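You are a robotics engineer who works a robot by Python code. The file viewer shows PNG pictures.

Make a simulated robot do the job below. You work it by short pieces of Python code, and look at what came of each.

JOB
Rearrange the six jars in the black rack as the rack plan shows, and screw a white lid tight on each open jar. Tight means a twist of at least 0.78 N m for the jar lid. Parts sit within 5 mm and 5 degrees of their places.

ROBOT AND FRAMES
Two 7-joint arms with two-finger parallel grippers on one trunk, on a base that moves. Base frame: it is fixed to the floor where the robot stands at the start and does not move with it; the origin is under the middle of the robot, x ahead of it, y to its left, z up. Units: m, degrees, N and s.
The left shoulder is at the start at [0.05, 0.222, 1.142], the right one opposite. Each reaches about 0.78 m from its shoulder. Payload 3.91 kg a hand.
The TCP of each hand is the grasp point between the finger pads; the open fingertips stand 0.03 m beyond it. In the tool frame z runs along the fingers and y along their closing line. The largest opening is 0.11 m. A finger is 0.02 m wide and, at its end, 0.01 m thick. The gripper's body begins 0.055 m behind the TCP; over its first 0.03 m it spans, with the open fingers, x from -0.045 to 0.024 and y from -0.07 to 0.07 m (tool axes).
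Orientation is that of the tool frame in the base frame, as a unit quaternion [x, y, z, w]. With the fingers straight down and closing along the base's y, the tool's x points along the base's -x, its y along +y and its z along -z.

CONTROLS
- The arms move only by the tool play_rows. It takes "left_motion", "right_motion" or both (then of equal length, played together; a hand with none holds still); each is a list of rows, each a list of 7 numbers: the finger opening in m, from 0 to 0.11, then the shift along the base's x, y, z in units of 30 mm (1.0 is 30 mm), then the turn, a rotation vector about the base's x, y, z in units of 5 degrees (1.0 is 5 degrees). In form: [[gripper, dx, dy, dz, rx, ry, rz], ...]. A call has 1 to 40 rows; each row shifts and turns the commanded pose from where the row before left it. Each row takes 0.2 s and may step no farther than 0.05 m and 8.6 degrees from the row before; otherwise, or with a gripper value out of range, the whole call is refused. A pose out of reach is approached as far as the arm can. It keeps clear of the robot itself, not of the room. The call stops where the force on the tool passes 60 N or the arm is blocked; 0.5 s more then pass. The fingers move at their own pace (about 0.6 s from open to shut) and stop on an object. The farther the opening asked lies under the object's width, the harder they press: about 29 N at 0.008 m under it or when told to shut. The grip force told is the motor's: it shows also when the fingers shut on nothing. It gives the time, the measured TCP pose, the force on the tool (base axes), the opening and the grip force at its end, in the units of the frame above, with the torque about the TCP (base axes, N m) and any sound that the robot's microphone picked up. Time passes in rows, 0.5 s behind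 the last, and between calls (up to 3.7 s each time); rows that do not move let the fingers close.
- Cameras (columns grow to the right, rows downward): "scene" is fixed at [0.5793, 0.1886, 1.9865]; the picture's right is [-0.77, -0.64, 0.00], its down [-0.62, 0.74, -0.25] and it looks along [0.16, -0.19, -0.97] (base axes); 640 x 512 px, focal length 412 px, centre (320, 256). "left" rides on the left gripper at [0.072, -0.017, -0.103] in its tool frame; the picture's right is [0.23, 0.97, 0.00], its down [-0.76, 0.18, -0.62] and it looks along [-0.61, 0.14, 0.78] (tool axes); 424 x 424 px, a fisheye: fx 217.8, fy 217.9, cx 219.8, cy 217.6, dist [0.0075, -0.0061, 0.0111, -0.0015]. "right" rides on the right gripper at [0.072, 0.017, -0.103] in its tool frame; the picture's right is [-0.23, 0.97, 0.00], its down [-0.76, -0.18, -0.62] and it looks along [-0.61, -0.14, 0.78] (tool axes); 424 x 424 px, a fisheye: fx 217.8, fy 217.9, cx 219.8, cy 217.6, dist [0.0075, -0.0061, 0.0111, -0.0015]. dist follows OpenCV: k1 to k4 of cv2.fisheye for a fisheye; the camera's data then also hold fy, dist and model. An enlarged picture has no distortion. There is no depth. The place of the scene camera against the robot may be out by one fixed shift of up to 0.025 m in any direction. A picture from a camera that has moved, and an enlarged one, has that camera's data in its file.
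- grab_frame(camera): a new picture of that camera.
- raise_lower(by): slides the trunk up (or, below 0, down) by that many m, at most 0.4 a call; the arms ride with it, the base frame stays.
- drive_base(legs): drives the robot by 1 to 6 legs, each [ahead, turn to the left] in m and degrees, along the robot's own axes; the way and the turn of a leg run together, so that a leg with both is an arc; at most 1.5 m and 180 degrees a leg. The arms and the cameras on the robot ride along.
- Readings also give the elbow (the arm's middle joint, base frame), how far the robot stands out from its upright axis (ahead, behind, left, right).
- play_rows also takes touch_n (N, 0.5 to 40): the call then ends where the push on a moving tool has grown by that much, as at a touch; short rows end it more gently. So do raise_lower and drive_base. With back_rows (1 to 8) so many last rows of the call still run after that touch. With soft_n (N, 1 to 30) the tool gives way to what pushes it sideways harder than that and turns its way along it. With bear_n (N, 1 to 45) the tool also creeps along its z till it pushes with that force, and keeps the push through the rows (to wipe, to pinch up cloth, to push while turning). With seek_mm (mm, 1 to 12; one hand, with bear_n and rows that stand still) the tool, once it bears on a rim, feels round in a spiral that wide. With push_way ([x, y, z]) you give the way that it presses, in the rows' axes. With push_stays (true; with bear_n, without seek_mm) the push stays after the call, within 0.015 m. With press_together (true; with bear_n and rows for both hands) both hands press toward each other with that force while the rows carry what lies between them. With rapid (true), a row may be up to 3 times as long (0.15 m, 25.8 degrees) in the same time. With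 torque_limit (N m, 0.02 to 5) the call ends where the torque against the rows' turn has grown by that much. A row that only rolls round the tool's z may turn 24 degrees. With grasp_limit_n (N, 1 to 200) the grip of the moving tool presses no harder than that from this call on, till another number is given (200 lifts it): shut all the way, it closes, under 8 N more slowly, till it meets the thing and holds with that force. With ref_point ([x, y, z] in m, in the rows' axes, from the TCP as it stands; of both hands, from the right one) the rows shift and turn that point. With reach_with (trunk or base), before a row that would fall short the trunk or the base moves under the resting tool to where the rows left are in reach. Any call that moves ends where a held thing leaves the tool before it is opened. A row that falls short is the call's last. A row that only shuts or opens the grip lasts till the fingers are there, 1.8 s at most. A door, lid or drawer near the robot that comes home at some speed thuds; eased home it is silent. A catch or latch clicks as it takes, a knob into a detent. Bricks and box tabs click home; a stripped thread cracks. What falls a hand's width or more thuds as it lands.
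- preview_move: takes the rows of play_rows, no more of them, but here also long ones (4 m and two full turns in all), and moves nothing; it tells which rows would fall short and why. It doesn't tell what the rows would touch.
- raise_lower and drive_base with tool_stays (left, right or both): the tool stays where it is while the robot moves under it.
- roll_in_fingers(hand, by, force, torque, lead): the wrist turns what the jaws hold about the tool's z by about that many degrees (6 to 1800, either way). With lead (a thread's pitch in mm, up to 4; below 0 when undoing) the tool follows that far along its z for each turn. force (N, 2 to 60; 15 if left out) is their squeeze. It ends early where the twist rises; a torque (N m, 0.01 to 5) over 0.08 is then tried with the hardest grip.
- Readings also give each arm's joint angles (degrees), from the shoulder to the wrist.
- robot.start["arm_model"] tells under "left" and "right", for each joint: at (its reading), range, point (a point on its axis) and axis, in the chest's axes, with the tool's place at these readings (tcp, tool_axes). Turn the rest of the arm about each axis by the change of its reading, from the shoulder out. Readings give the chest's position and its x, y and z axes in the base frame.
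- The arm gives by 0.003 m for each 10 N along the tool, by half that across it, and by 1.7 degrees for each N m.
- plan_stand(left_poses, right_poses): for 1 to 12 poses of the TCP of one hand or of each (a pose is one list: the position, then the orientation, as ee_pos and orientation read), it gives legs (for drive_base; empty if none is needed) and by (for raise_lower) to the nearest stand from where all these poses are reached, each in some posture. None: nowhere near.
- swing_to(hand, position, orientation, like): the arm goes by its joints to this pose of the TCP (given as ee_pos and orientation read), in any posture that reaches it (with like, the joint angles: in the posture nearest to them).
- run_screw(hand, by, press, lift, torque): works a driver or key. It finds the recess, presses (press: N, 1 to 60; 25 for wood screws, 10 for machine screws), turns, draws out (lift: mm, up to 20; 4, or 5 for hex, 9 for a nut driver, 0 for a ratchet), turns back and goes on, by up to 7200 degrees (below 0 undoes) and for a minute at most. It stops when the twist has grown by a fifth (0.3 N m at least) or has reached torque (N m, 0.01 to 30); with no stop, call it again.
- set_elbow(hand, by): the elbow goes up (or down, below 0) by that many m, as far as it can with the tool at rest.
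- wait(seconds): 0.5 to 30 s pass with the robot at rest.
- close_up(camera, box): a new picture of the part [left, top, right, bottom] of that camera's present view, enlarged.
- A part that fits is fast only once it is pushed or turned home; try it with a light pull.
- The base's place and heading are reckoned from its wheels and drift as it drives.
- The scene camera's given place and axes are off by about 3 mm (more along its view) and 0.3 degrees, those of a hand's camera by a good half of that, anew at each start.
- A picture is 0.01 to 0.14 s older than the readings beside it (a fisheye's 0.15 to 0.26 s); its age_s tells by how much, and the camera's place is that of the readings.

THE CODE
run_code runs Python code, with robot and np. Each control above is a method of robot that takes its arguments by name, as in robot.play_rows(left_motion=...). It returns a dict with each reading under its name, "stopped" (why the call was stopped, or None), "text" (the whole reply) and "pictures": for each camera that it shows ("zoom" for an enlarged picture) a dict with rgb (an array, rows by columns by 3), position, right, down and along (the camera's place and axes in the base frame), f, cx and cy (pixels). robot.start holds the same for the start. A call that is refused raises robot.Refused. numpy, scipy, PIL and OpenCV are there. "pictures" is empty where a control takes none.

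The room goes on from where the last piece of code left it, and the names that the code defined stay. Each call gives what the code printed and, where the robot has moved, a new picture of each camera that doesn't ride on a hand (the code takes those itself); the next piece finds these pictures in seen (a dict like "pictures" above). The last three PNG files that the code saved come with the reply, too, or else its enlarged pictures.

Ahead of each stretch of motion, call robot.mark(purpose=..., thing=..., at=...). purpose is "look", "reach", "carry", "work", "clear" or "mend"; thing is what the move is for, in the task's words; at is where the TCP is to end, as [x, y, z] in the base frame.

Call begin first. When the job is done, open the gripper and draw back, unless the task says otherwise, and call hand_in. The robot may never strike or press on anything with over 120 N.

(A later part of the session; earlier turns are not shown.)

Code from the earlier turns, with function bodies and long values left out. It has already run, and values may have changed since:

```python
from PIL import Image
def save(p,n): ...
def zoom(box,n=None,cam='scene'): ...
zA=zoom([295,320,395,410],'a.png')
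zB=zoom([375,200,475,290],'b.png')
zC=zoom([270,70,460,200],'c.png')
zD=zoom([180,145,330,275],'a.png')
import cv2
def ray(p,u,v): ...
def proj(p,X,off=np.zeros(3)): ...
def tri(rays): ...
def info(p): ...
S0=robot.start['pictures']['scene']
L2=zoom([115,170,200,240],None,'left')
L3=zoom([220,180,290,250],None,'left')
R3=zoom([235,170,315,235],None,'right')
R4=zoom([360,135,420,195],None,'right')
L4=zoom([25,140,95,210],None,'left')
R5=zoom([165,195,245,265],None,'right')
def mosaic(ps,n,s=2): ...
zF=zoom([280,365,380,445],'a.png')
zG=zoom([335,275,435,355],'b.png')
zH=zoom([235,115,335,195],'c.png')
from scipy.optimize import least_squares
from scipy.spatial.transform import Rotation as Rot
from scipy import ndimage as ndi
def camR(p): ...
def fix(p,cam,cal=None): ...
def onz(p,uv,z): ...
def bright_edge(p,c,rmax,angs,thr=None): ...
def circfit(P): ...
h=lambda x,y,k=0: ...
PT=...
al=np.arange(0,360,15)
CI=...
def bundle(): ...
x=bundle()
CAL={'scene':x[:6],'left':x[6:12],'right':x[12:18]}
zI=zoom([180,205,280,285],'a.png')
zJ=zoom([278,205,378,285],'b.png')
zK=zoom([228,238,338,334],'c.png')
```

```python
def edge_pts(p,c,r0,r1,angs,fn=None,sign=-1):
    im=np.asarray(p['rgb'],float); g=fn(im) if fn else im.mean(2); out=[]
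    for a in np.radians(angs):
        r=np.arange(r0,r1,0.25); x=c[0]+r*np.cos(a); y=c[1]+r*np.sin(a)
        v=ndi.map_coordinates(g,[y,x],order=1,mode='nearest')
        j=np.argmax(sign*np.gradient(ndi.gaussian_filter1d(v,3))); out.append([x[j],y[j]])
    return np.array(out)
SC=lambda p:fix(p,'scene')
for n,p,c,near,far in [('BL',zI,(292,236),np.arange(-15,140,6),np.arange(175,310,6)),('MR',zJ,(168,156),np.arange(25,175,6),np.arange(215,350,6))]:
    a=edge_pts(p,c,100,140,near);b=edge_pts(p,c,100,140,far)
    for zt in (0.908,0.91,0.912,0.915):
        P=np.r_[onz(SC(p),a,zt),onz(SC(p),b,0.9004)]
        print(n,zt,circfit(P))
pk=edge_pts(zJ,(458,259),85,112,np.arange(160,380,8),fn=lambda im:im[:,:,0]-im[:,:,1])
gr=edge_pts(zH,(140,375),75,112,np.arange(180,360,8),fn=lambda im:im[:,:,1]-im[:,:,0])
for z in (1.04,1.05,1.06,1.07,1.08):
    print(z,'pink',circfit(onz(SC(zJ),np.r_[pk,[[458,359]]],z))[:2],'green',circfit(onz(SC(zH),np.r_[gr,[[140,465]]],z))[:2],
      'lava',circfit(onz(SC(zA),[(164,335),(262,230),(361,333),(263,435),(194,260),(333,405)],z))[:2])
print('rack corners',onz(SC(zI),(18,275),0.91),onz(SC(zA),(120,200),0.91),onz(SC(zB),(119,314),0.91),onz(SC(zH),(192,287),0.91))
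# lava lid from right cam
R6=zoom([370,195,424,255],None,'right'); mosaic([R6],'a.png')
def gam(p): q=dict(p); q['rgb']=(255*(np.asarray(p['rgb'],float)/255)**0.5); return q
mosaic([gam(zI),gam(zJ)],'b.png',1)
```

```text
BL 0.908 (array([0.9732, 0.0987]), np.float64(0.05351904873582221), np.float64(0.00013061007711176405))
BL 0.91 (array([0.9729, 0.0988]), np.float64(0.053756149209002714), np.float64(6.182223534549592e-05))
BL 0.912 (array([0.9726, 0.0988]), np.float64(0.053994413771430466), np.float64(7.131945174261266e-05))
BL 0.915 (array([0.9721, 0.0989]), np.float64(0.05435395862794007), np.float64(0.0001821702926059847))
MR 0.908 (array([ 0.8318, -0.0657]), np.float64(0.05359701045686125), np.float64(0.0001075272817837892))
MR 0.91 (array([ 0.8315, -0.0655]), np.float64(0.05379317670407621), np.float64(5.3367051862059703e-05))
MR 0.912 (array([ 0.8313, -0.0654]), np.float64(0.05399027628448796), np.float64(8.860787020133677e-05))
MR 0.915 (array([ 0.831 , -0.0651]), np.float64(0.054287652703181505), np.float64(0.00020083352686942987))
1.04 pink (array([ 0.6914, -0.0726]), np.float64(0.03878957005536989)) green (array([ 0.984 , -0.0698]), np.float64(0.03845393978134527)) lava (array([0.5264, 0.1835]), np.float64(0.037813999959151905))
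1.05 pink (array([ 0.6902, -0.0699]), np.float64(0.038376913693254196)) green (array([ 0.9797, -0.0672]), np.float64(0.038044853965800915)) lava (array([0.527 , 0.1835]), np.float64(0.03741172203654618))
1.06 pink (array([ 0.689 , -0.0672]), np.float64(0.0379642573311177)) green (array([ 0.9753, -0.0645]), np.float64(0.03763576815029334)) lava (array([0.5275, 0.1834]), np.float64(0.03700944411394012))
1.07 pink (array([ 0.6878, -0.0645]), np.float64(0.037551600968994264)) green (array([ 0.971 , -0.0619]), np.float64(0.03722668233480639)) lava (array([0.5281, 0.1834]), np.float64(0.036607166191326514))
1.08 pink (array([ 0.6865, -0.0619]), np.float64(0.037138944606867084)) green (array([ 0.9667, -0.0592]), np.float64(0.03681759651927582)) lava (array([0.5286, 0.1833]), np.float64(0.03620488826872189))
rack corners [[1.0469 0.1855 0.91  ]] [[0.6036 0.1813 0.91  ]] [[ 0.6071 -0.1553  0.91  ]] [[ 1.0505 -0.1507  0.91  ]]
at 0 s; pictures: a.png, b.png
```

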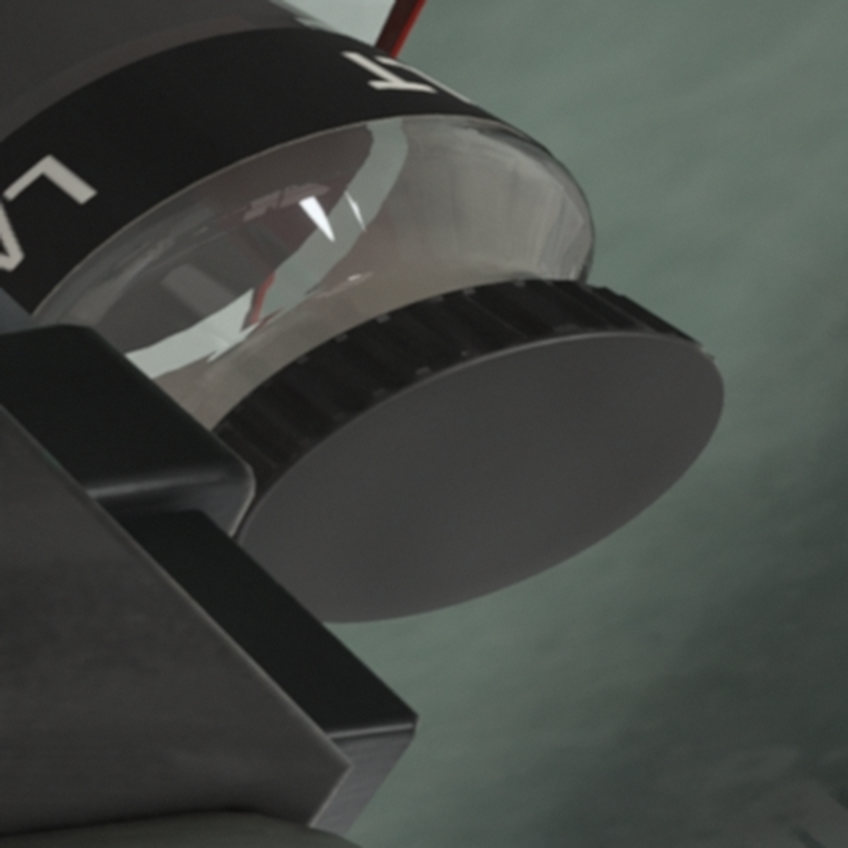

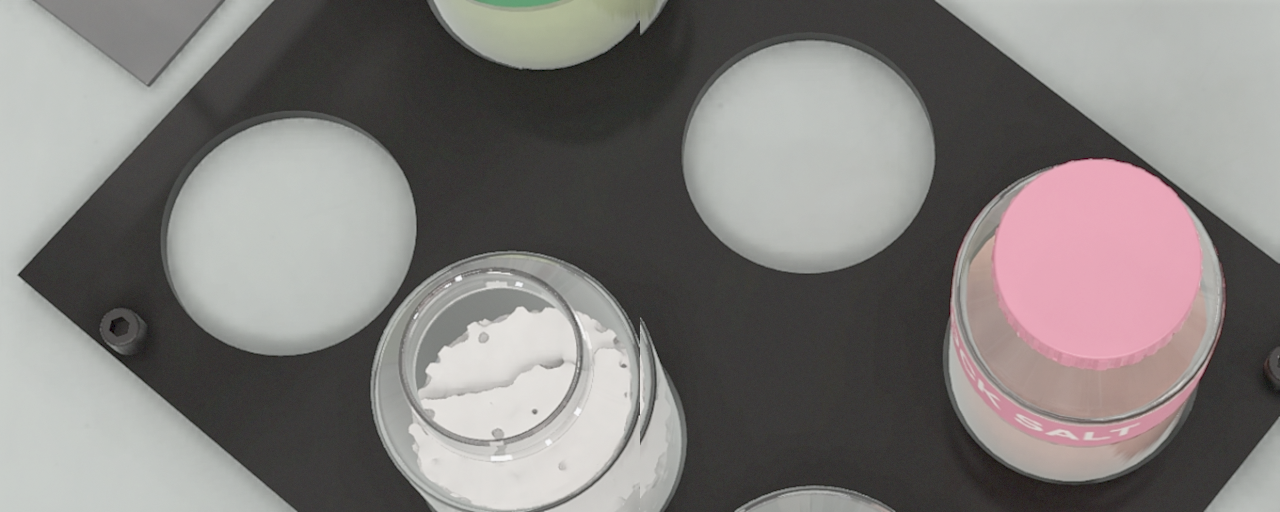

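```python
lv=[h(*q) for q in [(723,395),(700,348),(620,335),(500,348),(400,385),(300,457),(245,530),(340,622),(450,603),(560,557),(660,490),(710,435)]]
for z in (1.05,1.055,1.06,1.065): print(z,circfit(onz(fix(R6,'right'),lv,z)))
# body shoulder ring & mouth rim
for z in (1.01,1.02,1.03):
    print(z,'lava body',circfit(onz(SC(zA),[(128,330),(257,193),(388,328),(257,464),(166,233),(350,424)],z))[:2])
    print(z,'FL body',circfit(onz(SC(zK),[(321,345),(440,229),(555,345),(438,461),(356,263),(521,262)],z))[:2])
    print(z,'ML body',circfit(onz(SC(zK),[(80,148),(196,33),(307,140),(190,254),(113,66),(274,65)],z))[:2])
    print(z,'T body',circfit(onz(SC(zB),[(203,250),(320,139),(442,257),(326,368),(238,172),(408,336)],z))[:2])
for z in (1.05,1.055,1.06):
    print(z,'FL rim',circfit(onz(SC(zK),[(357,331),(436,253),(514,330),(435,407)],z))[:2])
    print(z,'ML rim',circfit(onz(SC(zK),[(104,124),(184,47),(257,118),(178,194)],z))[:2])
    print(z,'T rim',circfit(onz(SC(zB),[(268,222),(346,148),(429,228),(351,302)],z))[:2])
print('T base',circfit(onz(SC(zB),[(156,315),(165,360),(200,402),(265,423),(310,415)],0.9)))
print('T base R',circfit(onz(fix(R5,'right'),[h(*q,1) for q in [(1030,295),(1075,235),(1150,194),(1240,181),(1340,197),(1420,238),(1480,310)]],0.9)))
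print('lava base',circfit(onz(fix(L3,'left'),[h(*q) for q in [(10,287),(70,270),(140,265),(220,281),(290,322),(335,380)]],0.9)))
print('card base',onz(SC(zD),[(117,288),(346,24)],0.903),'legs',onz(SC(zD),[(77,210),(255,6)],0.903))
for z in (0.9,0.8,0.7): print('pedestal',z,onz(SC(zC),[(357,75),(602,241)],z))
print(tri([ray(SC(zC),602,241),ray(fix(L4,'left'),*h(96,541))]))
print('table',onz(SC(S0),[(479,236),(272,84),(113,245)],0.9))
for xx in (1.14,1.16,1.2):
  for uv in [(62,134),(157,215),(267,97)]:
    o,d=ray(SC(S0),*uv); print(xx,o+d*(xx-o[0])/d[0])
```

```text
1.05 (array([0.5428, 0.1991]), np.float64(0.03922133989715315), np.float64(0.0006324577125332119))
1.055 (array([0.5363, 0.1927]), np.float64(0.0383495966142132), np.float64(0.0006184005496702069))
1.06 (array([0.5299, 0.1863]), np.float64(0.03747785333128637), np.float64(0.0006043433868071565))
1.065 (array([0.5235, 0.1799]), np.float64(0.036606110048351806), np.float64(0.000590286223944095))
1.01 lava body (array([0.5275, 0.1834]), np.float64(0.05157510563537174))
1.01 FL body (array([0.6877, 0.0955]), np.float64(0.051691984584656285))
1.01 ML body (array([0.8323, 0.0968]), np.float64(0.05137792876376331))
1.01 T body (array([ 0.5536, -0.2022]), np.float64(0.05100366055598305))
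1.02 lava body (array([0.528 , 0.1833]), np.float64(0.05104340181535145))
1.02 FL body (array([0.6866, 0.0963]), np.float64(0.0511590758231523))
1.02 ML body (array([0.8297, 0.0977]), np.float64(0.050848257701477044))
1.02 T body (array([ 0.5538, -0.1982]), np.float64(0.05047784794117892))
1.03 lava body (array([0.5285, 0.1833]), np.float64(0.05051169799532291))
1.03 FL body (array([0.6855, 0.0972]), np.float64(0.05062616706165466))
1.03 ML body (array([0.827 , 0.0985]), np.float64(0.05031858663920982))
1.03 T body (array([ 0.5541, -0.1943]), np.float64(0.04995203532637333))
1.05 FL rim (array([0.6879, 0.095 ]), np.float64(0.03314383189572685))
1.05 ML rim (array([0.8325, 0.0962]), np.float64(0.033103122465380386))
1.05 T rim (array([ 0.5535, -0.203 ]), np.float64(0.03330783228297205))
1.055 FL rim (array([0.6874, 0.0955]), np.float64(0.032965638656867344))
1.055 ML rim (array([0.8311, 0.0967]), np.float64(0.032925148095152235))
1.055 T rim (array([ 0.5536, -0.201 ]), np.float64(0.03312875731865824))
1.06 FL rim (array([0.6868, 0.0959]), np.float64(0.03278744541799999))
1.06 ML rim (array([0.8298, 0.0971]), np.float64(0.03274717372493139))
1.06 T rim (array([ 0.5537, -0.1989]), np.float64(0.03294968235434303))
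T base (array([ 0.5535, -0.1988]), np.float64(0.04986333096897966), np.float64(0.00025175122048130556))
T base R (array([ 0.5581, -0.2013]), np.float64(0.052423082113170365), np.float64(0.0001912623044765434))
lava base (array([0.5315, 0.1845]), np.float64(0.05232087546367626), np.float64(8.031131064844512e-05))
card base [[ 1.0664  0.0879  0.903 ]
 [ 1.0795 -0.1673  0.903 ]] legs [[ 1.1287  0.0638  0.903 ]
 [ 1.1405 -0.1354  0.903 ]]
pedestal 0.9 [[ 0.9707 -0.5656  0.9   ]
 [ 0.7038 -0.5705  0.9   ]]
pedestal 0.8 [[ 1.0071 -0.6346  0.8   ]
 [ 0.7155 -0.6399  0.8   ]]
pedestal 0.7 [[ 1.0435 -0.7036  0.7   ]
 [ 0.7272 -0.7094  0.7   ]]
(array([ 0.7274, -0.7078,  0.701 ]), [0.0007890268037941454, 0.0007890268037942721])
table [[ 0.452  -0.3589  0.9   ]
 [ 1.2063 -0.3558  0.9   ]
 [ 1.2028  0.3011  0.9   ]]
1.14 [1.14   0.1706 1.3645]
1.14 [1.14   0.1644 0.9596]
1.14 [ 1.14   -0.2737  0.9849]
1.16 [1.16   0.1703 1.3426]
1.16 [1.16   0.1639 0.9233]
1.16 [ 1.16   -0.2898  0.9495]
1.2 [1.2    0.1697 1.2988]
1.2 [1.2    0.1628 0.8507]
1.2 [ 1.2    -0.322   0.8787]
at 0 s; pictures: none, as the robot has not moved
```

```python
zR=zoom([390,190,640,512],'a.png')
zS=zoom([400,0,640,290],'b.png')
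L5=zoom([100,0,300,180],None,'left'); R7=zoom([140,0,340,180],None,'right'); mosaic([L5,R7],'c.png')
dn=[0,1,0,0]
for nm,P in [('BL',[0.973,0.099,1.07]),('BR',[0.973,-0.064,1.07]),('lidC',[1.002,-0.252,0.935]),('ML',[0.831,0.097,1.07]),('FL',[0.688,0.096,1.07]),('lava',[0.528,0.183,1.07])]:
    for hand in('left','right'):
        try:
            r=robot.plan_stand(**{hand+'_poses':[P+dn]}); print(nm,hand,r['text'])
        except Exception as e: print(nm,hand,e)
```

```text
BL left legs: [[0.0, 45.0], [0.9546, 0.0], [0.0, -135.0]]
by: 0.0
BL right legs: [[0.0, 45.0], [0.9546, 0.0], [0.0, -45.0]]
by: 0.0
BR left legs: None
by: None
BR right legs: [[0.0, 36.9], [1.125, 0.0], [0.0, -36.9]]
by: 0.0
lidC left legs: None
by: None
lidC right legs: None
by: None
ML left legs: [[0.075, 0.0], [0.0, -60.0]]
by: 0.0
ML right legs: [[0.0, 52.1], [0.8551, 0.0], [0.0, -52.1]]
by: 0.0
FL left legs: [[0.0, -45.0], [0.1061, 0.0], [0.0, 15.0]]
by: 0.0
FL right legs: [[0.075, 0.0], [0.0, 60.0]]
by: 0.0
lava left legs: [[0.075, 0.0]]
by: 0.0
lava right legs: [[0.075, 0.0], [0.0, 30.0]]
by: 0.0
at 0 s; pictures: scene, a.png, b.png, c.png
```

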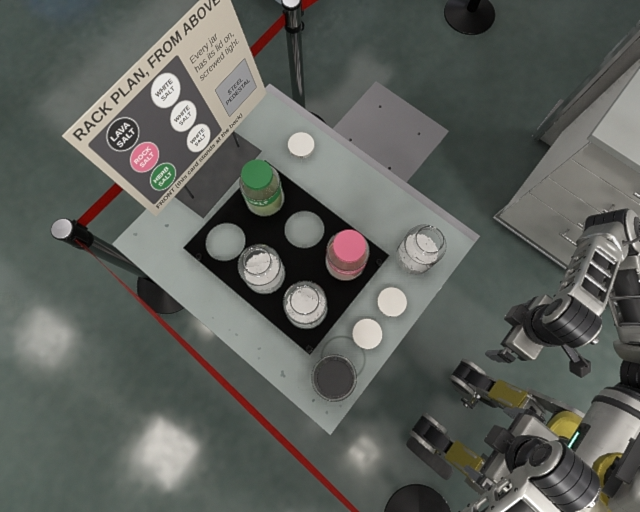

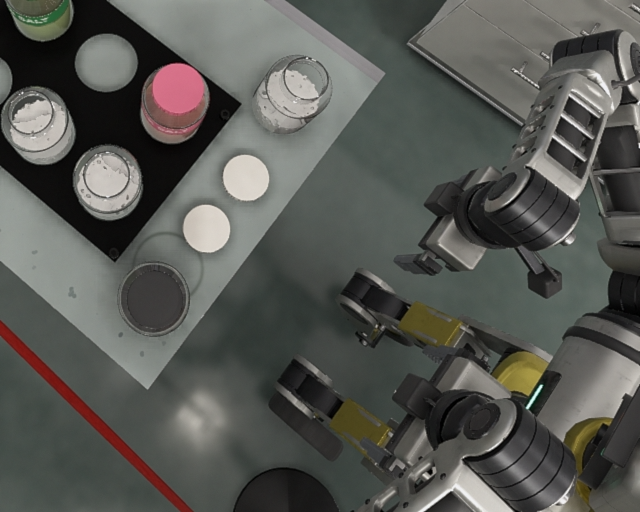

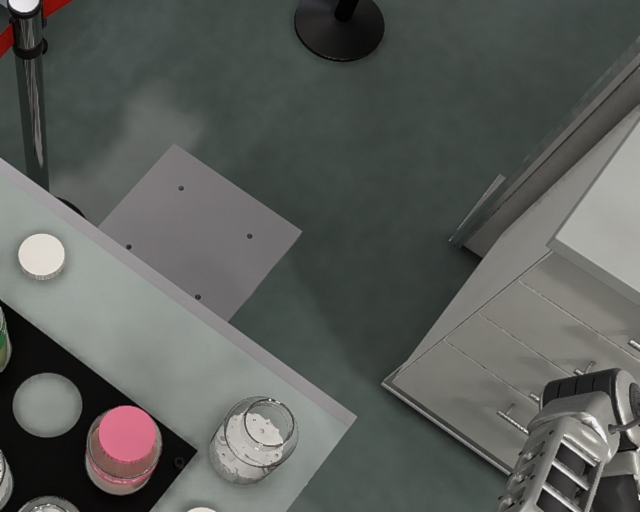

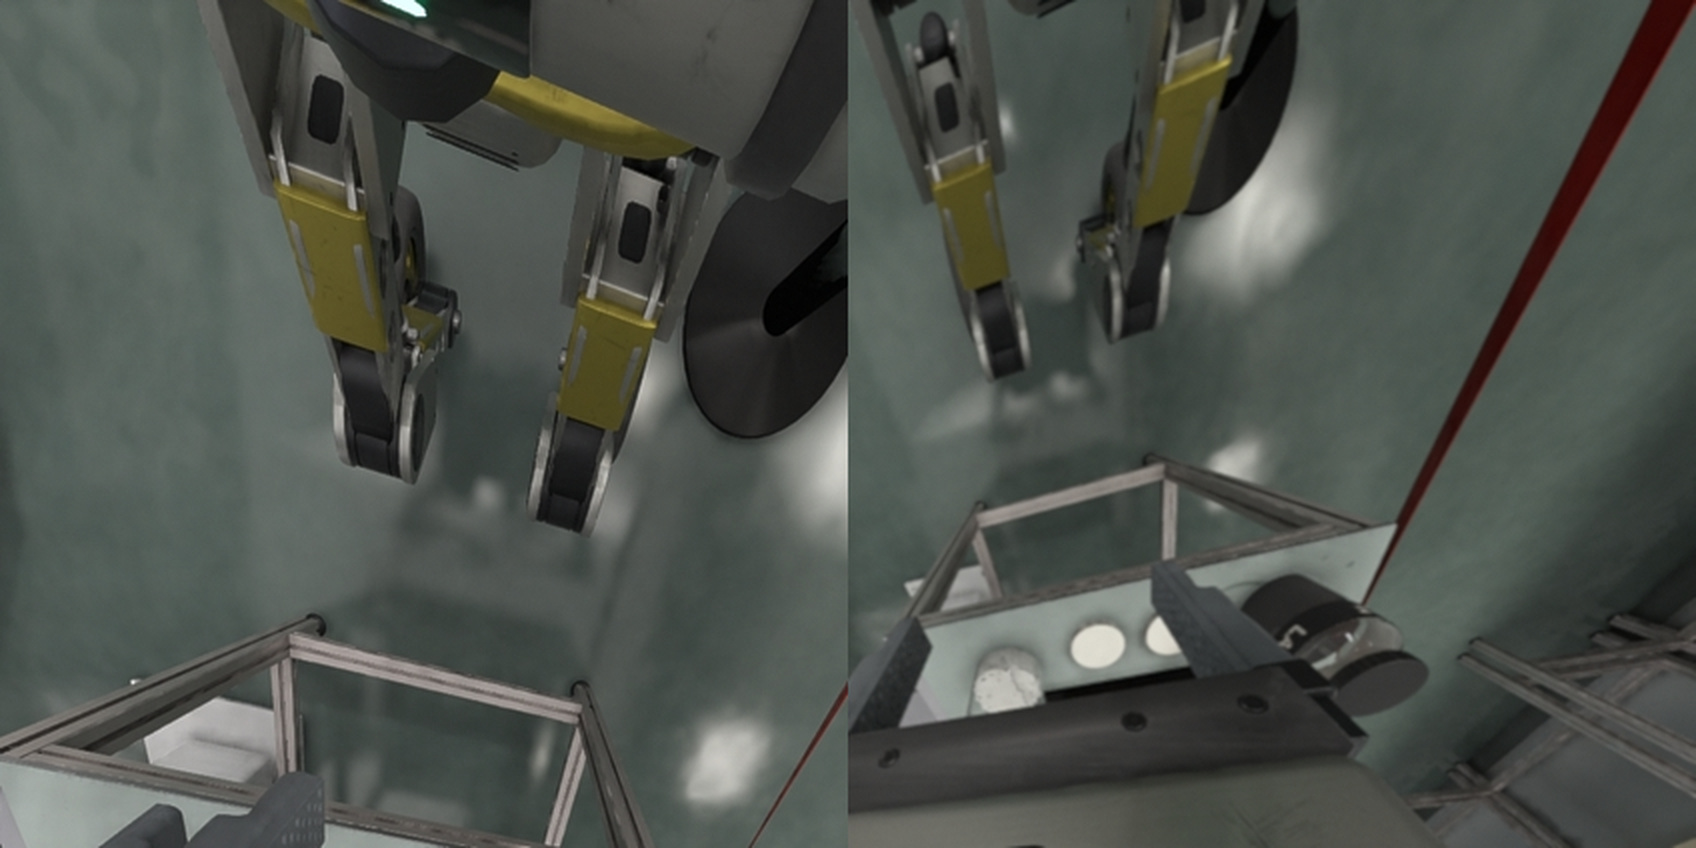

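```python
Lf=lambda p:fix(p,'left'); Rf=lambda p:fix(p,'right')
print('r knee',tri([ray(Lf(L5),*h(378,472)),ray(Rf(R7),*h(1008,378,1)),ray(SC(zR),350,283)]))
print('l knee',tri([ray(Lf(L5),*h(558,527)),ray(Rf(R7),*h(1138,338,1)),ray(SC(zR),283,368)]))
print('bar R',tri([ray(Lf(L5),*h(292,645)),ray(Rf(R7),*h(980,519,1))]))
print('bar L',tri([ray(Lf(L5),*h(582,715)),ray(Rf(R7),*h(1165,472,1))]))
print('feet',onz(Lf(L5),[h(316,622),h(580,688)],0))
print('stanchion bases',onz(SC(S0),[(418,514),(165,285),(469,12),(305,130)],0.02), onz(Lf(L5),h(780,320),0.03))
for z in (0.9,0.95,1.0): print(z,'post tops',onz(SC(S0),[(63,229),(291,3)],z),'rope',onz(SC(S0),[(355,511),(200,355)],z-0.04))
print('cabinet',onz(SC(zS),[(383,383),(510,478),(449,242),(500,175)],0.0),onz(SC(zS),[(547,245)],0.9))
r=robot.preview_move(left_motion=[[0.1,20,0,-5,0,0,0]]);print(r['text'])
print([k for k in dir(robot) if not k.startswith('_')])
```

```text
r knee (array([ 0.1835, -0.1209,  0.4607]), [0.0022008341459338614, 0.0031365375701137128, 0.0023527066740914454])
l knee (array([0.1877, 0.1203, 0.4622]), [0.004163334262690304, 0.0032892152650659144, 0.003200054305861693])
bar R (array([ 0.4563, -0.3029,  0.2644]), [0.0020108789260472365, 0.0020108789260473263])
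bar L (array([0.4686, 0.2621, 0.2041]), [0.0009448194964873246, 0.0009448194964870852])
feet [[ 0.4643 -0.3408  0.    ]
 [ 0.4593  0.2721  0.    ]]
stanchion bases [[-0.1489  0.3903  0.02  ]
 [ 1.373   0.3783  0.02  ]
 [ 1.1628 -1.8862  0.02  ]
 [ 1.3965 -0.692   0.02  ]] [[-0.1641  0.4259  0.03  ]]
0.9 post tops [[ 1.3415  0.3574  0.9   ]
 [ 1.3584 -0.6201  0.9   ]] rope [[0.2839 0.3922 0.86  ]
 [0.8279 0.3667 0.86  ]]
0.95 post tops [[ 1.3061  0.3491  0.95  ]
 [ 1.3222 -0.5831  0.95  ]] rope [[0.297  0.3827 0.91  ]
 [0.8168 0.3583 0.91  ]]
1.0 post tops [[ 1.2707  0.3408  1.    ]
 [ 1.2861 -0.5461  1.    ]] rope [[0.3101 0.3731 0.96  ]
 [0.8056 0.3499 0.96  ]]
cabinet [[ 0.3443 -0.9419 -0.    ]
 [-0.0852 -0.9351  0.    ]
 [ 0.4436 -1.4498  0.    ]
 [ 0.4475 -1.7503  0.    ]] [[ 0.3766 -0.8092  0.9   ]]
left hand would fall short: row 1 (row 1: the arm is stretched; short by 0.289 m and 0.0 degrees; no clear posture reaches the last pose from here; it does with the base 0.45 m ahead and 0.0 to the left; with reach_with the robot looks for a place from which the rows are in reach)
['Refused', 'start']
at 0 s; pictures: scene
```

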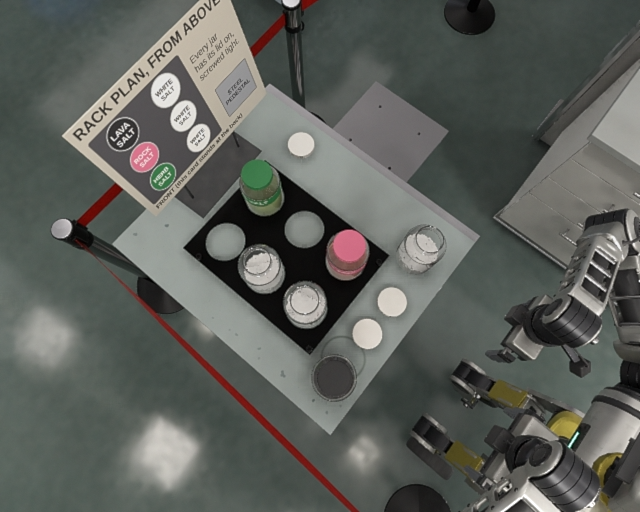

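```python
zT=zoom([530,340,640,500],'a.png')
L6=zoom([150,0,290,60],None,'left'); L7=zoom([280,0,424,140],None,'left'); mosaic([L6,L7],'b.png')
zU=zoom([470,270,620,390],'c.png')
print(tri([ray(Lf(L5),*h(405,8)),ray(SC(zR),535,397)]))
```

```text
(array([0.1255, 0.0117, 1.1637]), [0.02578210707827678, 0.025782107078276835])
at 0 s; pictures: a.png, b.png, c.png
```

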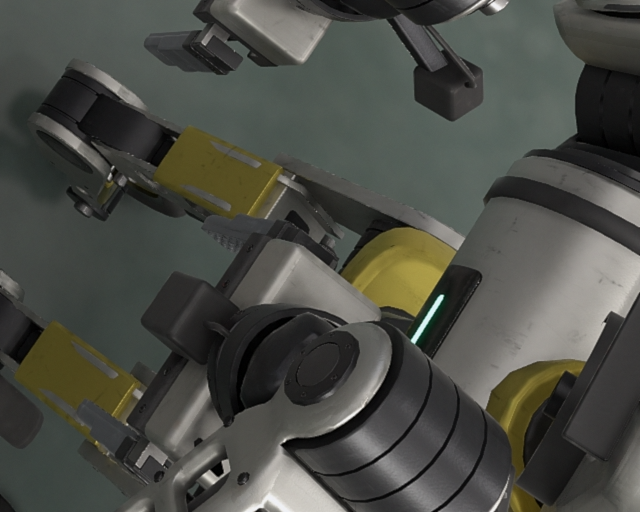

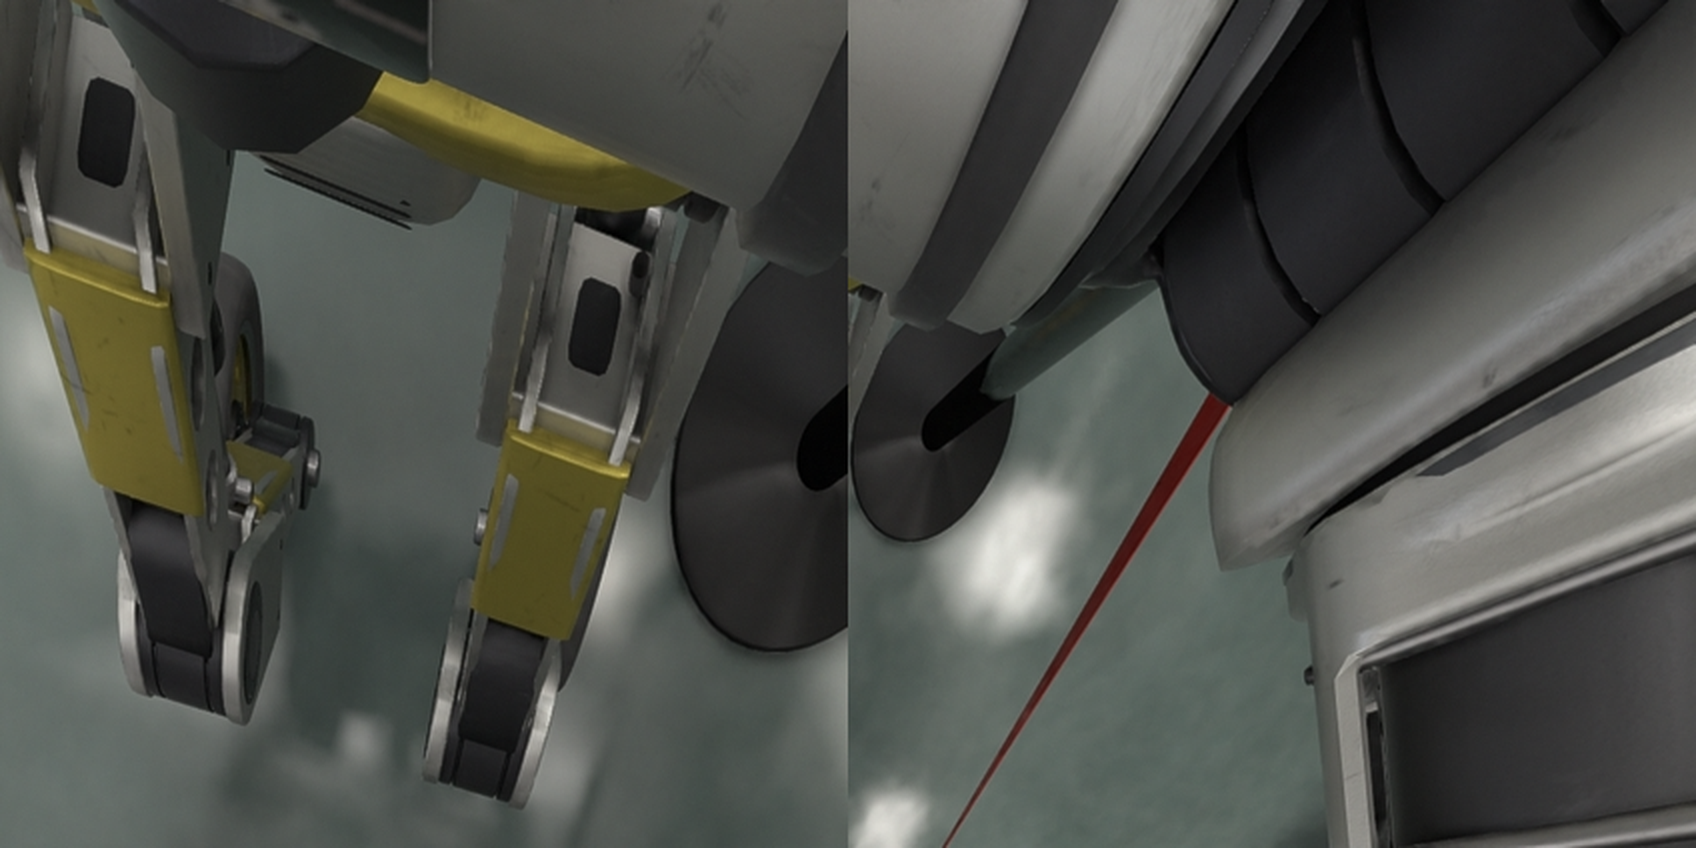

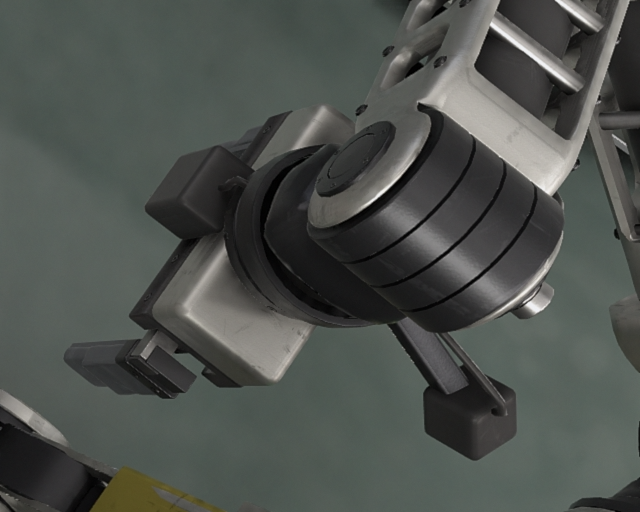

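```python
def onax(p,uv,ax,val):
    o,d=ray(p,*uv); return o+d*(val-o[ax])/d[ax]
print('light',onax(SC(zT),(425,322),1,0.0),onax(SC(zT),(425,322),1,-0.01), onax(Lf(L5),h(405,8),1,0.025))
for n,uv in [('chest',h(430,82)),('chest2',h(720,195)),('dark',h(255,152)),('yellow',h(590,208)),('yel2',h(420,140)),('grey',h(410,228))]:
    print(n,[onz(Lf(L6),uv,z)[0] for z in (1.15,1.0,0.9,0.8,0.7)])
print('thigh',tri([ray(Lf(L5),*h(320,198)),ray(Rf(R7),*h(962,170,1))]),tri([ray(Lf(L5),*h(350,343)),ray(Rf(R7),*h(985,284,1))]))
print('shin part',onax(Lf(L6),h(300,480),1,-0.06),'wheel',onax(Lf(L6),h(240,420),1,-0.12))
print('yellow scene',[onax(SC(zT),(345,268),1,y) for y in (-0.05,-0.1)])
# gripper bump on right hand
for z in (1.26,1.28,1.30): print(z,onz(SC(zU),[(147,210),(178,155),(430,420),(515,390),(478,455)],z)-[0.3236,-0.1074,1.1725])
AM=robot.start['arm_model']
def fk(hand,q,pts=False):
    m=AM[hand]; R=np.eye(3); t=np.zeros(3); P=[]
    for i in range(7):
        a=np.array(m['axis'][i]); a/=np.linalg.norm(a); p=np.array(m['point'][i])
        P.append(R@p+t)
        Ri=cv2.Rodrigues(a*np.radians(q[i]-m['at'][i]))[0]
        t=R@(p-Ri@p)+t; R=R@Ri
    T=R@np.array(m['tcp'])+t; M=R@np.array(m['tool_axes']).T
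    return (T,M,np.array(P)) if pts else (T,M)
for hd in('left','right'): print(fk(hd,[0]*7,True))
```

```text
light [0.1553 0.     1.2145] [ 0.1317 -0.01    1.1718] [0.1018 0.025  1.104 ]
chest [array([0.1205, 0.0609, 1.15  ]), array([0.0663, 0.0488, 1.    ]), array([0.0301, 0.0407, 0.9   ]), array([-0.006 ,  0.0326,  0.8   ]), array([-0.0422,  0.0245,  0.7   ])]
chest2 [array([0.1196, 0.1018, 1.15  ]), array([0.0648, 0.1211, 1.    ]), array([0.0282, 0.1339, 0.9   ]), array([-0.0084,  0.1467,  0.8   ]), array([-0.045 ,  0.1596,  0.7   ])]
dark [array([0.131 , 0.0391, 1.15  ]), array([0.0848, 0.0102, 1.    ]), array([ 0.054, -0.009,  0.9  ]), array([ 0.0233, -0.0282,  0.8   ]), array([-0.0075, -0.0474,  0.7   ])]
yellow [array([0.1247, 0.0847, 1.15  ]), array([0.0738, 0.0909, 1.    ]), array([0.0398, 0.095 , 0.9   ]), array([0.0058, 0.0991, 0.8   ]), array([-0.0281,  0.1032,  0.7   ])]
yel2 [array([0.125 , 0.0606, 1.15  ]), array([0.0742, 0.0482, 1.    ]), array([0.0403, 0.04  , 0.9   ]), array([0.0065, 0.0318, 0.8   ]), array([-0.0274,  0.0236,  0.7   ])]
grey [array([0.132 , 0.0608, 1.15  ]), array([0.0867, 0.0486, 1.    ]), array([0.0565, 0.0405, 0.9   ]), array([0.0262, 0.0324, 0.8   ]), array([-0.004 ,  0.0243,  0.7   ])]
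thigh (array([ 0.0428, -0.1146,  0.7067]), [0.00046876929280665155, 0.00046876929280661]) (array([ 0.0957, -0.1212,  0.5952]), [0.00145575588229223, 0.001455755882292272])
shin part [ 0.0306 -0.06    0.3776] wheel [-0.0001 -0.12    0.3167]
yellow scene [array([ 0.0865, -0.05  ,  0.9764]), array([-0.0207, -0.1   ,  0.7573])]
1.26 [[ 0.0506  0.0249  0.0875]
 [ 0.0532 -0.0021  0.0875]
 [-0.0815  0.0224  0.0875]
 [-0.1015 -0.0093  0.0875]
 [-0.1031  0.0218  0.0875]]
1.28 [[ 0.0563  0.0322  0.1075]
 [ 0.0588  0.0059  0.1075]
 [-0.0722  0.0297  0.1075]
 [-0.0917 -0.0011  0.1075]
 [-0.0932  0.0291  0.1075]]
1.3 [[ 0.0619  0.0394  0.1275]
 [ 0.0644  0.0139  0.1275]
 [-0.0629  0.037   0.1275]
 [-0.0818  0.0072  0.1275]
 [-0.0832  0.0365  0.1275]]
(array([ 0.05  ,  0.2222, -0.7756]), array([[-1.    ,  0.0001,  0.0001],
       [ 0.0001,  1.    , -0.    ],
       [-0.0001, -0.    , -1.    ]]), array([[ 0.05  ,  0.1578,  0.    ],
       [ 0.05  ,  0.2222,  0.    ],
       [ 0.05  ,  0.2222, -0.0893],
       [ 0.07  ,  0.2221, -0.2976],
       [ 0.05  ,  0.2222, -0.3898],
       [ 0.0501,  0.2222, -0.5856],
       [ 0.05  ,  0.2222, -0.6406]]))
(array([ 0.0501, -0.2223, -0.7756]), array([[-1.    ,  0.0001,  0.0002],
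       [ 0.0001,  1.    , -0.    ],
       [-0.0002, -0.    , -1.    ]]), array([[ 0.05  , -0.1578,  0.    ],
       [ 0.05  , -0.2222,  0.    ],
       [ 0.05  , -0.2223, -0.0893],
       [ 0.07  , -0.2223, -0.2976],
       [ 0.05  , -0.2223, -0.3897],
       [ 0.05  , -0.2223, -0.5856],
       [ 0.0501, -0.2223, -0.6406]]))
at 0 s; pictures: none, as the robot has not moved
```

```python
zV=zoom([400,350,540,490],None)
L8=zoom([150,10,210,70],None,'left'); L9=zoom([205,20,265,80],None,'left'); R8=zoom([170,0,230,60],None,'right'); R9=zoom([235,0,295,60],None,'right')
mosaic([gam(zV)],'a.png',2)
im=np.vstack([np.hstack([gam(L8)['rgb'],gam(L9)['rgb']]),np.hstack([gam(R8)['rgb'],gam(R9)['rgb']])]).astype(np.uint8); Image.fromarray(im).save('b.png')
L10=zoom([110,85,170,145],None,'left'); L11=zoom([210,100,270,160],None,'left'); R10=zoom([160,95,220,155],None,'right'); R11=zoom([265,75,325,135],None,'right')
im=np.vstack([np.hstack([L10['rgb'],L11['rgb']]),np.hstack([R10['rgb'],R11['rgb']])]).astype(np.uint8); Image.fromarray(im).save('c.png')
```

```text
at 0 s; pictures: a.png, b.png, c.png
```

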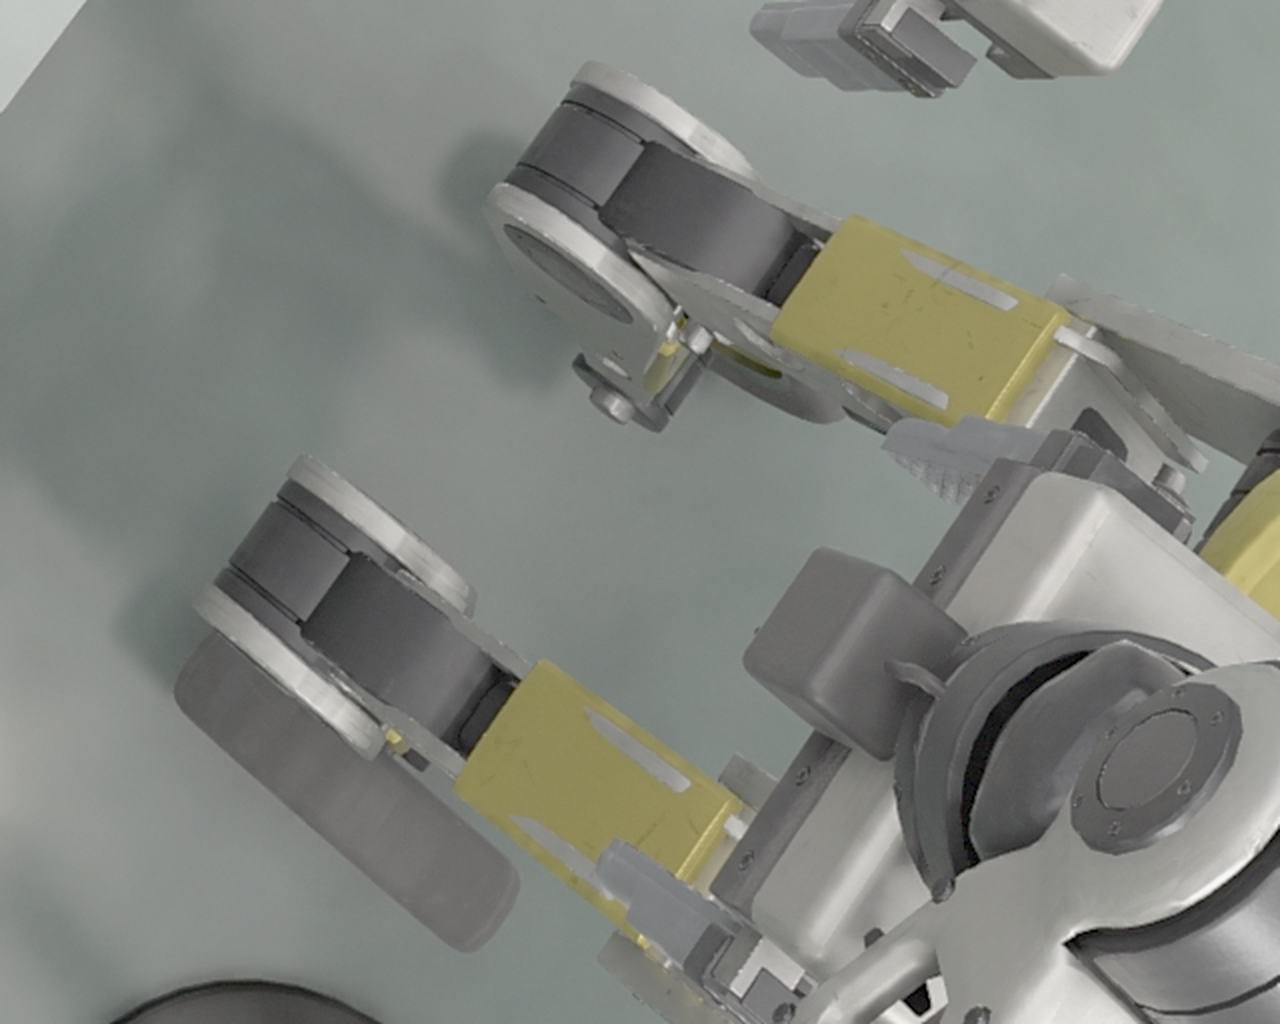

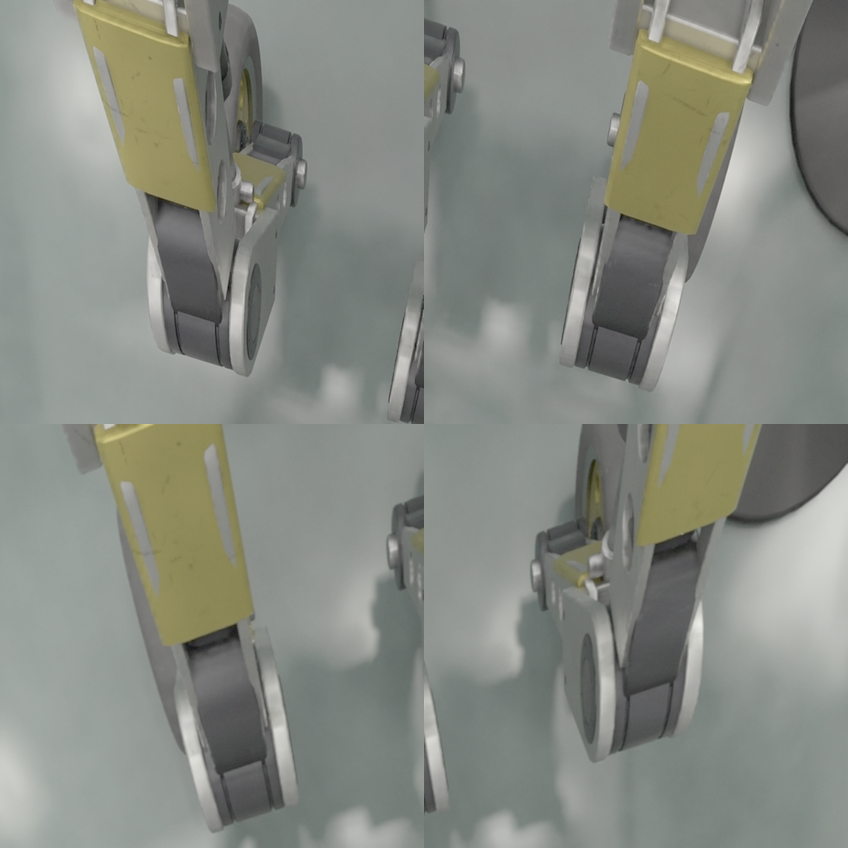

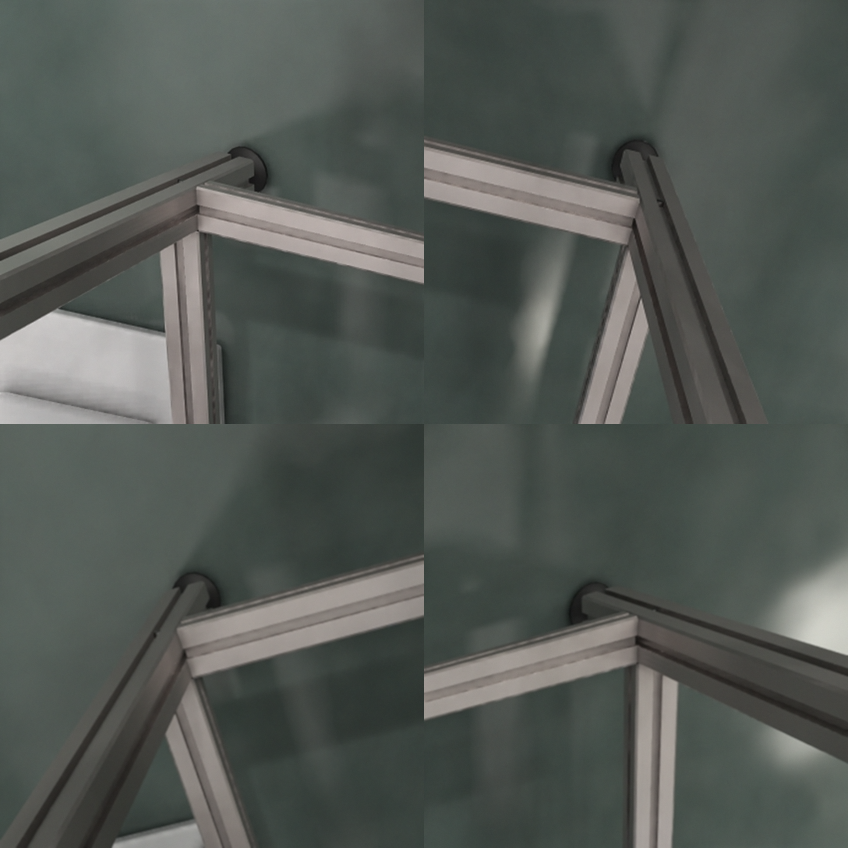

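```python
print('r hub',tri([ray(Lf(L8),303,174),ray(SC(zV),607/2,404/2)]))
print('l hub',tri([ray(Lf(L9),612-424,129),ray(Rf(R9),535-424,574-424)]))
print('r knee centre',tri([ray(Lf(L8),254,310),ray(SC(zV),568/2,274/2)]))
print('r knee front',tri([ray(Lf(L8),243,375),ray(SC(zV),492/2,192/2)]),tri([ray(Lf(L8),243,375),ray(Rf(R8),291,805-424)]))
print('shin dot',tri([ray(Lf(L8),273,287),ray(SC(zV),541/2,299/2)]))
print('l wheel',onz(SC(zV),[(185/2,665/2),(500/2,925/2)],0.12))
print('bar R front top',tri([ray(Lf(L10),197,186),ray(Rf(R10),179,626-424)]),'back',tri([ray(Lf(L10),199,230),ray(Rf(R10),191,678-424)]))
print('bar L front top',tri([ray(Lf(L11),638-424,192),ray(Rf(R11),638-424,617-424)]),'back',tri([ray(Lf(L11),628-424,245),ray(Rf(R11),637-424,663-424)]))
# upper frame bar
print('top bar lower edge',[onax(Lf(L3),h(400,58),0,xx) for xx in(0.45,0.455,0.46)])
# jar profile overlay
def ring(c,r,z,n=60):
    a=np.linspace(0,2*np.pi,n);return np.c_[c[0]+r*np.cos(a),c[1]+r*np.sin(a),np.full(n,z)]
def overlay(p,cam,rings,s=2,g=False):
    im=np.asarray((gam(p) if g else p)['rgb']).astype(np.uint8); im=cv2.resize(im,None,fx=s,fy=s,interpolation=cv2.INTER_CUBIC)
    q=fix(p,cam); cols=[(255,0,0),(0,120,255),(255,255,0),(0,255,0),(255,0,255),(0,255,255)]
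    for i,P in enumerate(rings):
        P=np.atleast_2d(P); P=P[(P-q['position'])@q['along']>0.005]
        if len(P)==0: continue
        for u in (proj(q,P)+0.5)*s-0.5:
            if abs(u).max()<5000: cv2.circle(im,(int(round(u[0])),int(round(u[1]))),1,cols[i%6],-1)
    return im
c=(0.5537,-0.1995)
Image.fromarray(overlay(zB,'scene',[ring(c,0.051,0.901),ring(c,0.051,1.018),ring(c,0.033,1.058),ring(c,0.033,1.038)])).save('a.png')
c=(0.5295,0.186)
Image.fromarray(overlay(R6,'right',[ring(c,0.051,1.0),ring(c,0.051,1.018),ring(c,0.0375,1.06),ring(c,0.0375,1.044)])).save('b.png')
```

```text
r hub (array([-0.0245, -0.0838,  0.1133]), [0.0005611274134533365, 0.0005611274134533706])
l hub (array([-0.0224,  0.0838,  0.1274]), [0.000898591408296425, 0.0008985914082964336])
r knee centre (array([ 0.1343, -0.0729,  0.4551]), [8.627411330970406e-05, 8.627411330972569e-05])
r knee front (array([ 0.1856, -0.0792,  0.4585]), [0.0008693321152563859, 0.0008693321152563955]) (array([ 0.184 , -0.0807,  0.4489]), [0.0017071824491669745, 0.0017071824491669946])
shin dot (array([ 0.1036, -0.0738,  0.3369]), [0.0003928275363931275, 0.0003928275363930871])
l wheel [[ 0.0828  0.1875  0.12  ]
 [-0.1342  0.1828  0.12  ]]
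bar R front top (array([ 0.4464, -0.3156,  0.2356]), [0.0010807526792702919, 0.001080752679270352]) back (array([ 0.493 , -0.3264,  0.2046]), [0.0012129769103731178, 0.001212976910373095])
bar L front top (array([0.4398, 0.2495, 0.2352]), [0.00275004536116541, 0.00275004536116533]) back (array([0.4833, 0.2553, 0.2204]), [0.00022625731578325916, 0.00022625731578328388])
top bar lower edge [array([0.45  , 0.2317, 0.8405]), array([0.455 , 0.2347, 0.8307]), array([0.46  , 0.2377, 0.821 ])]
at 0 s; pictures: a.png, b.png
```

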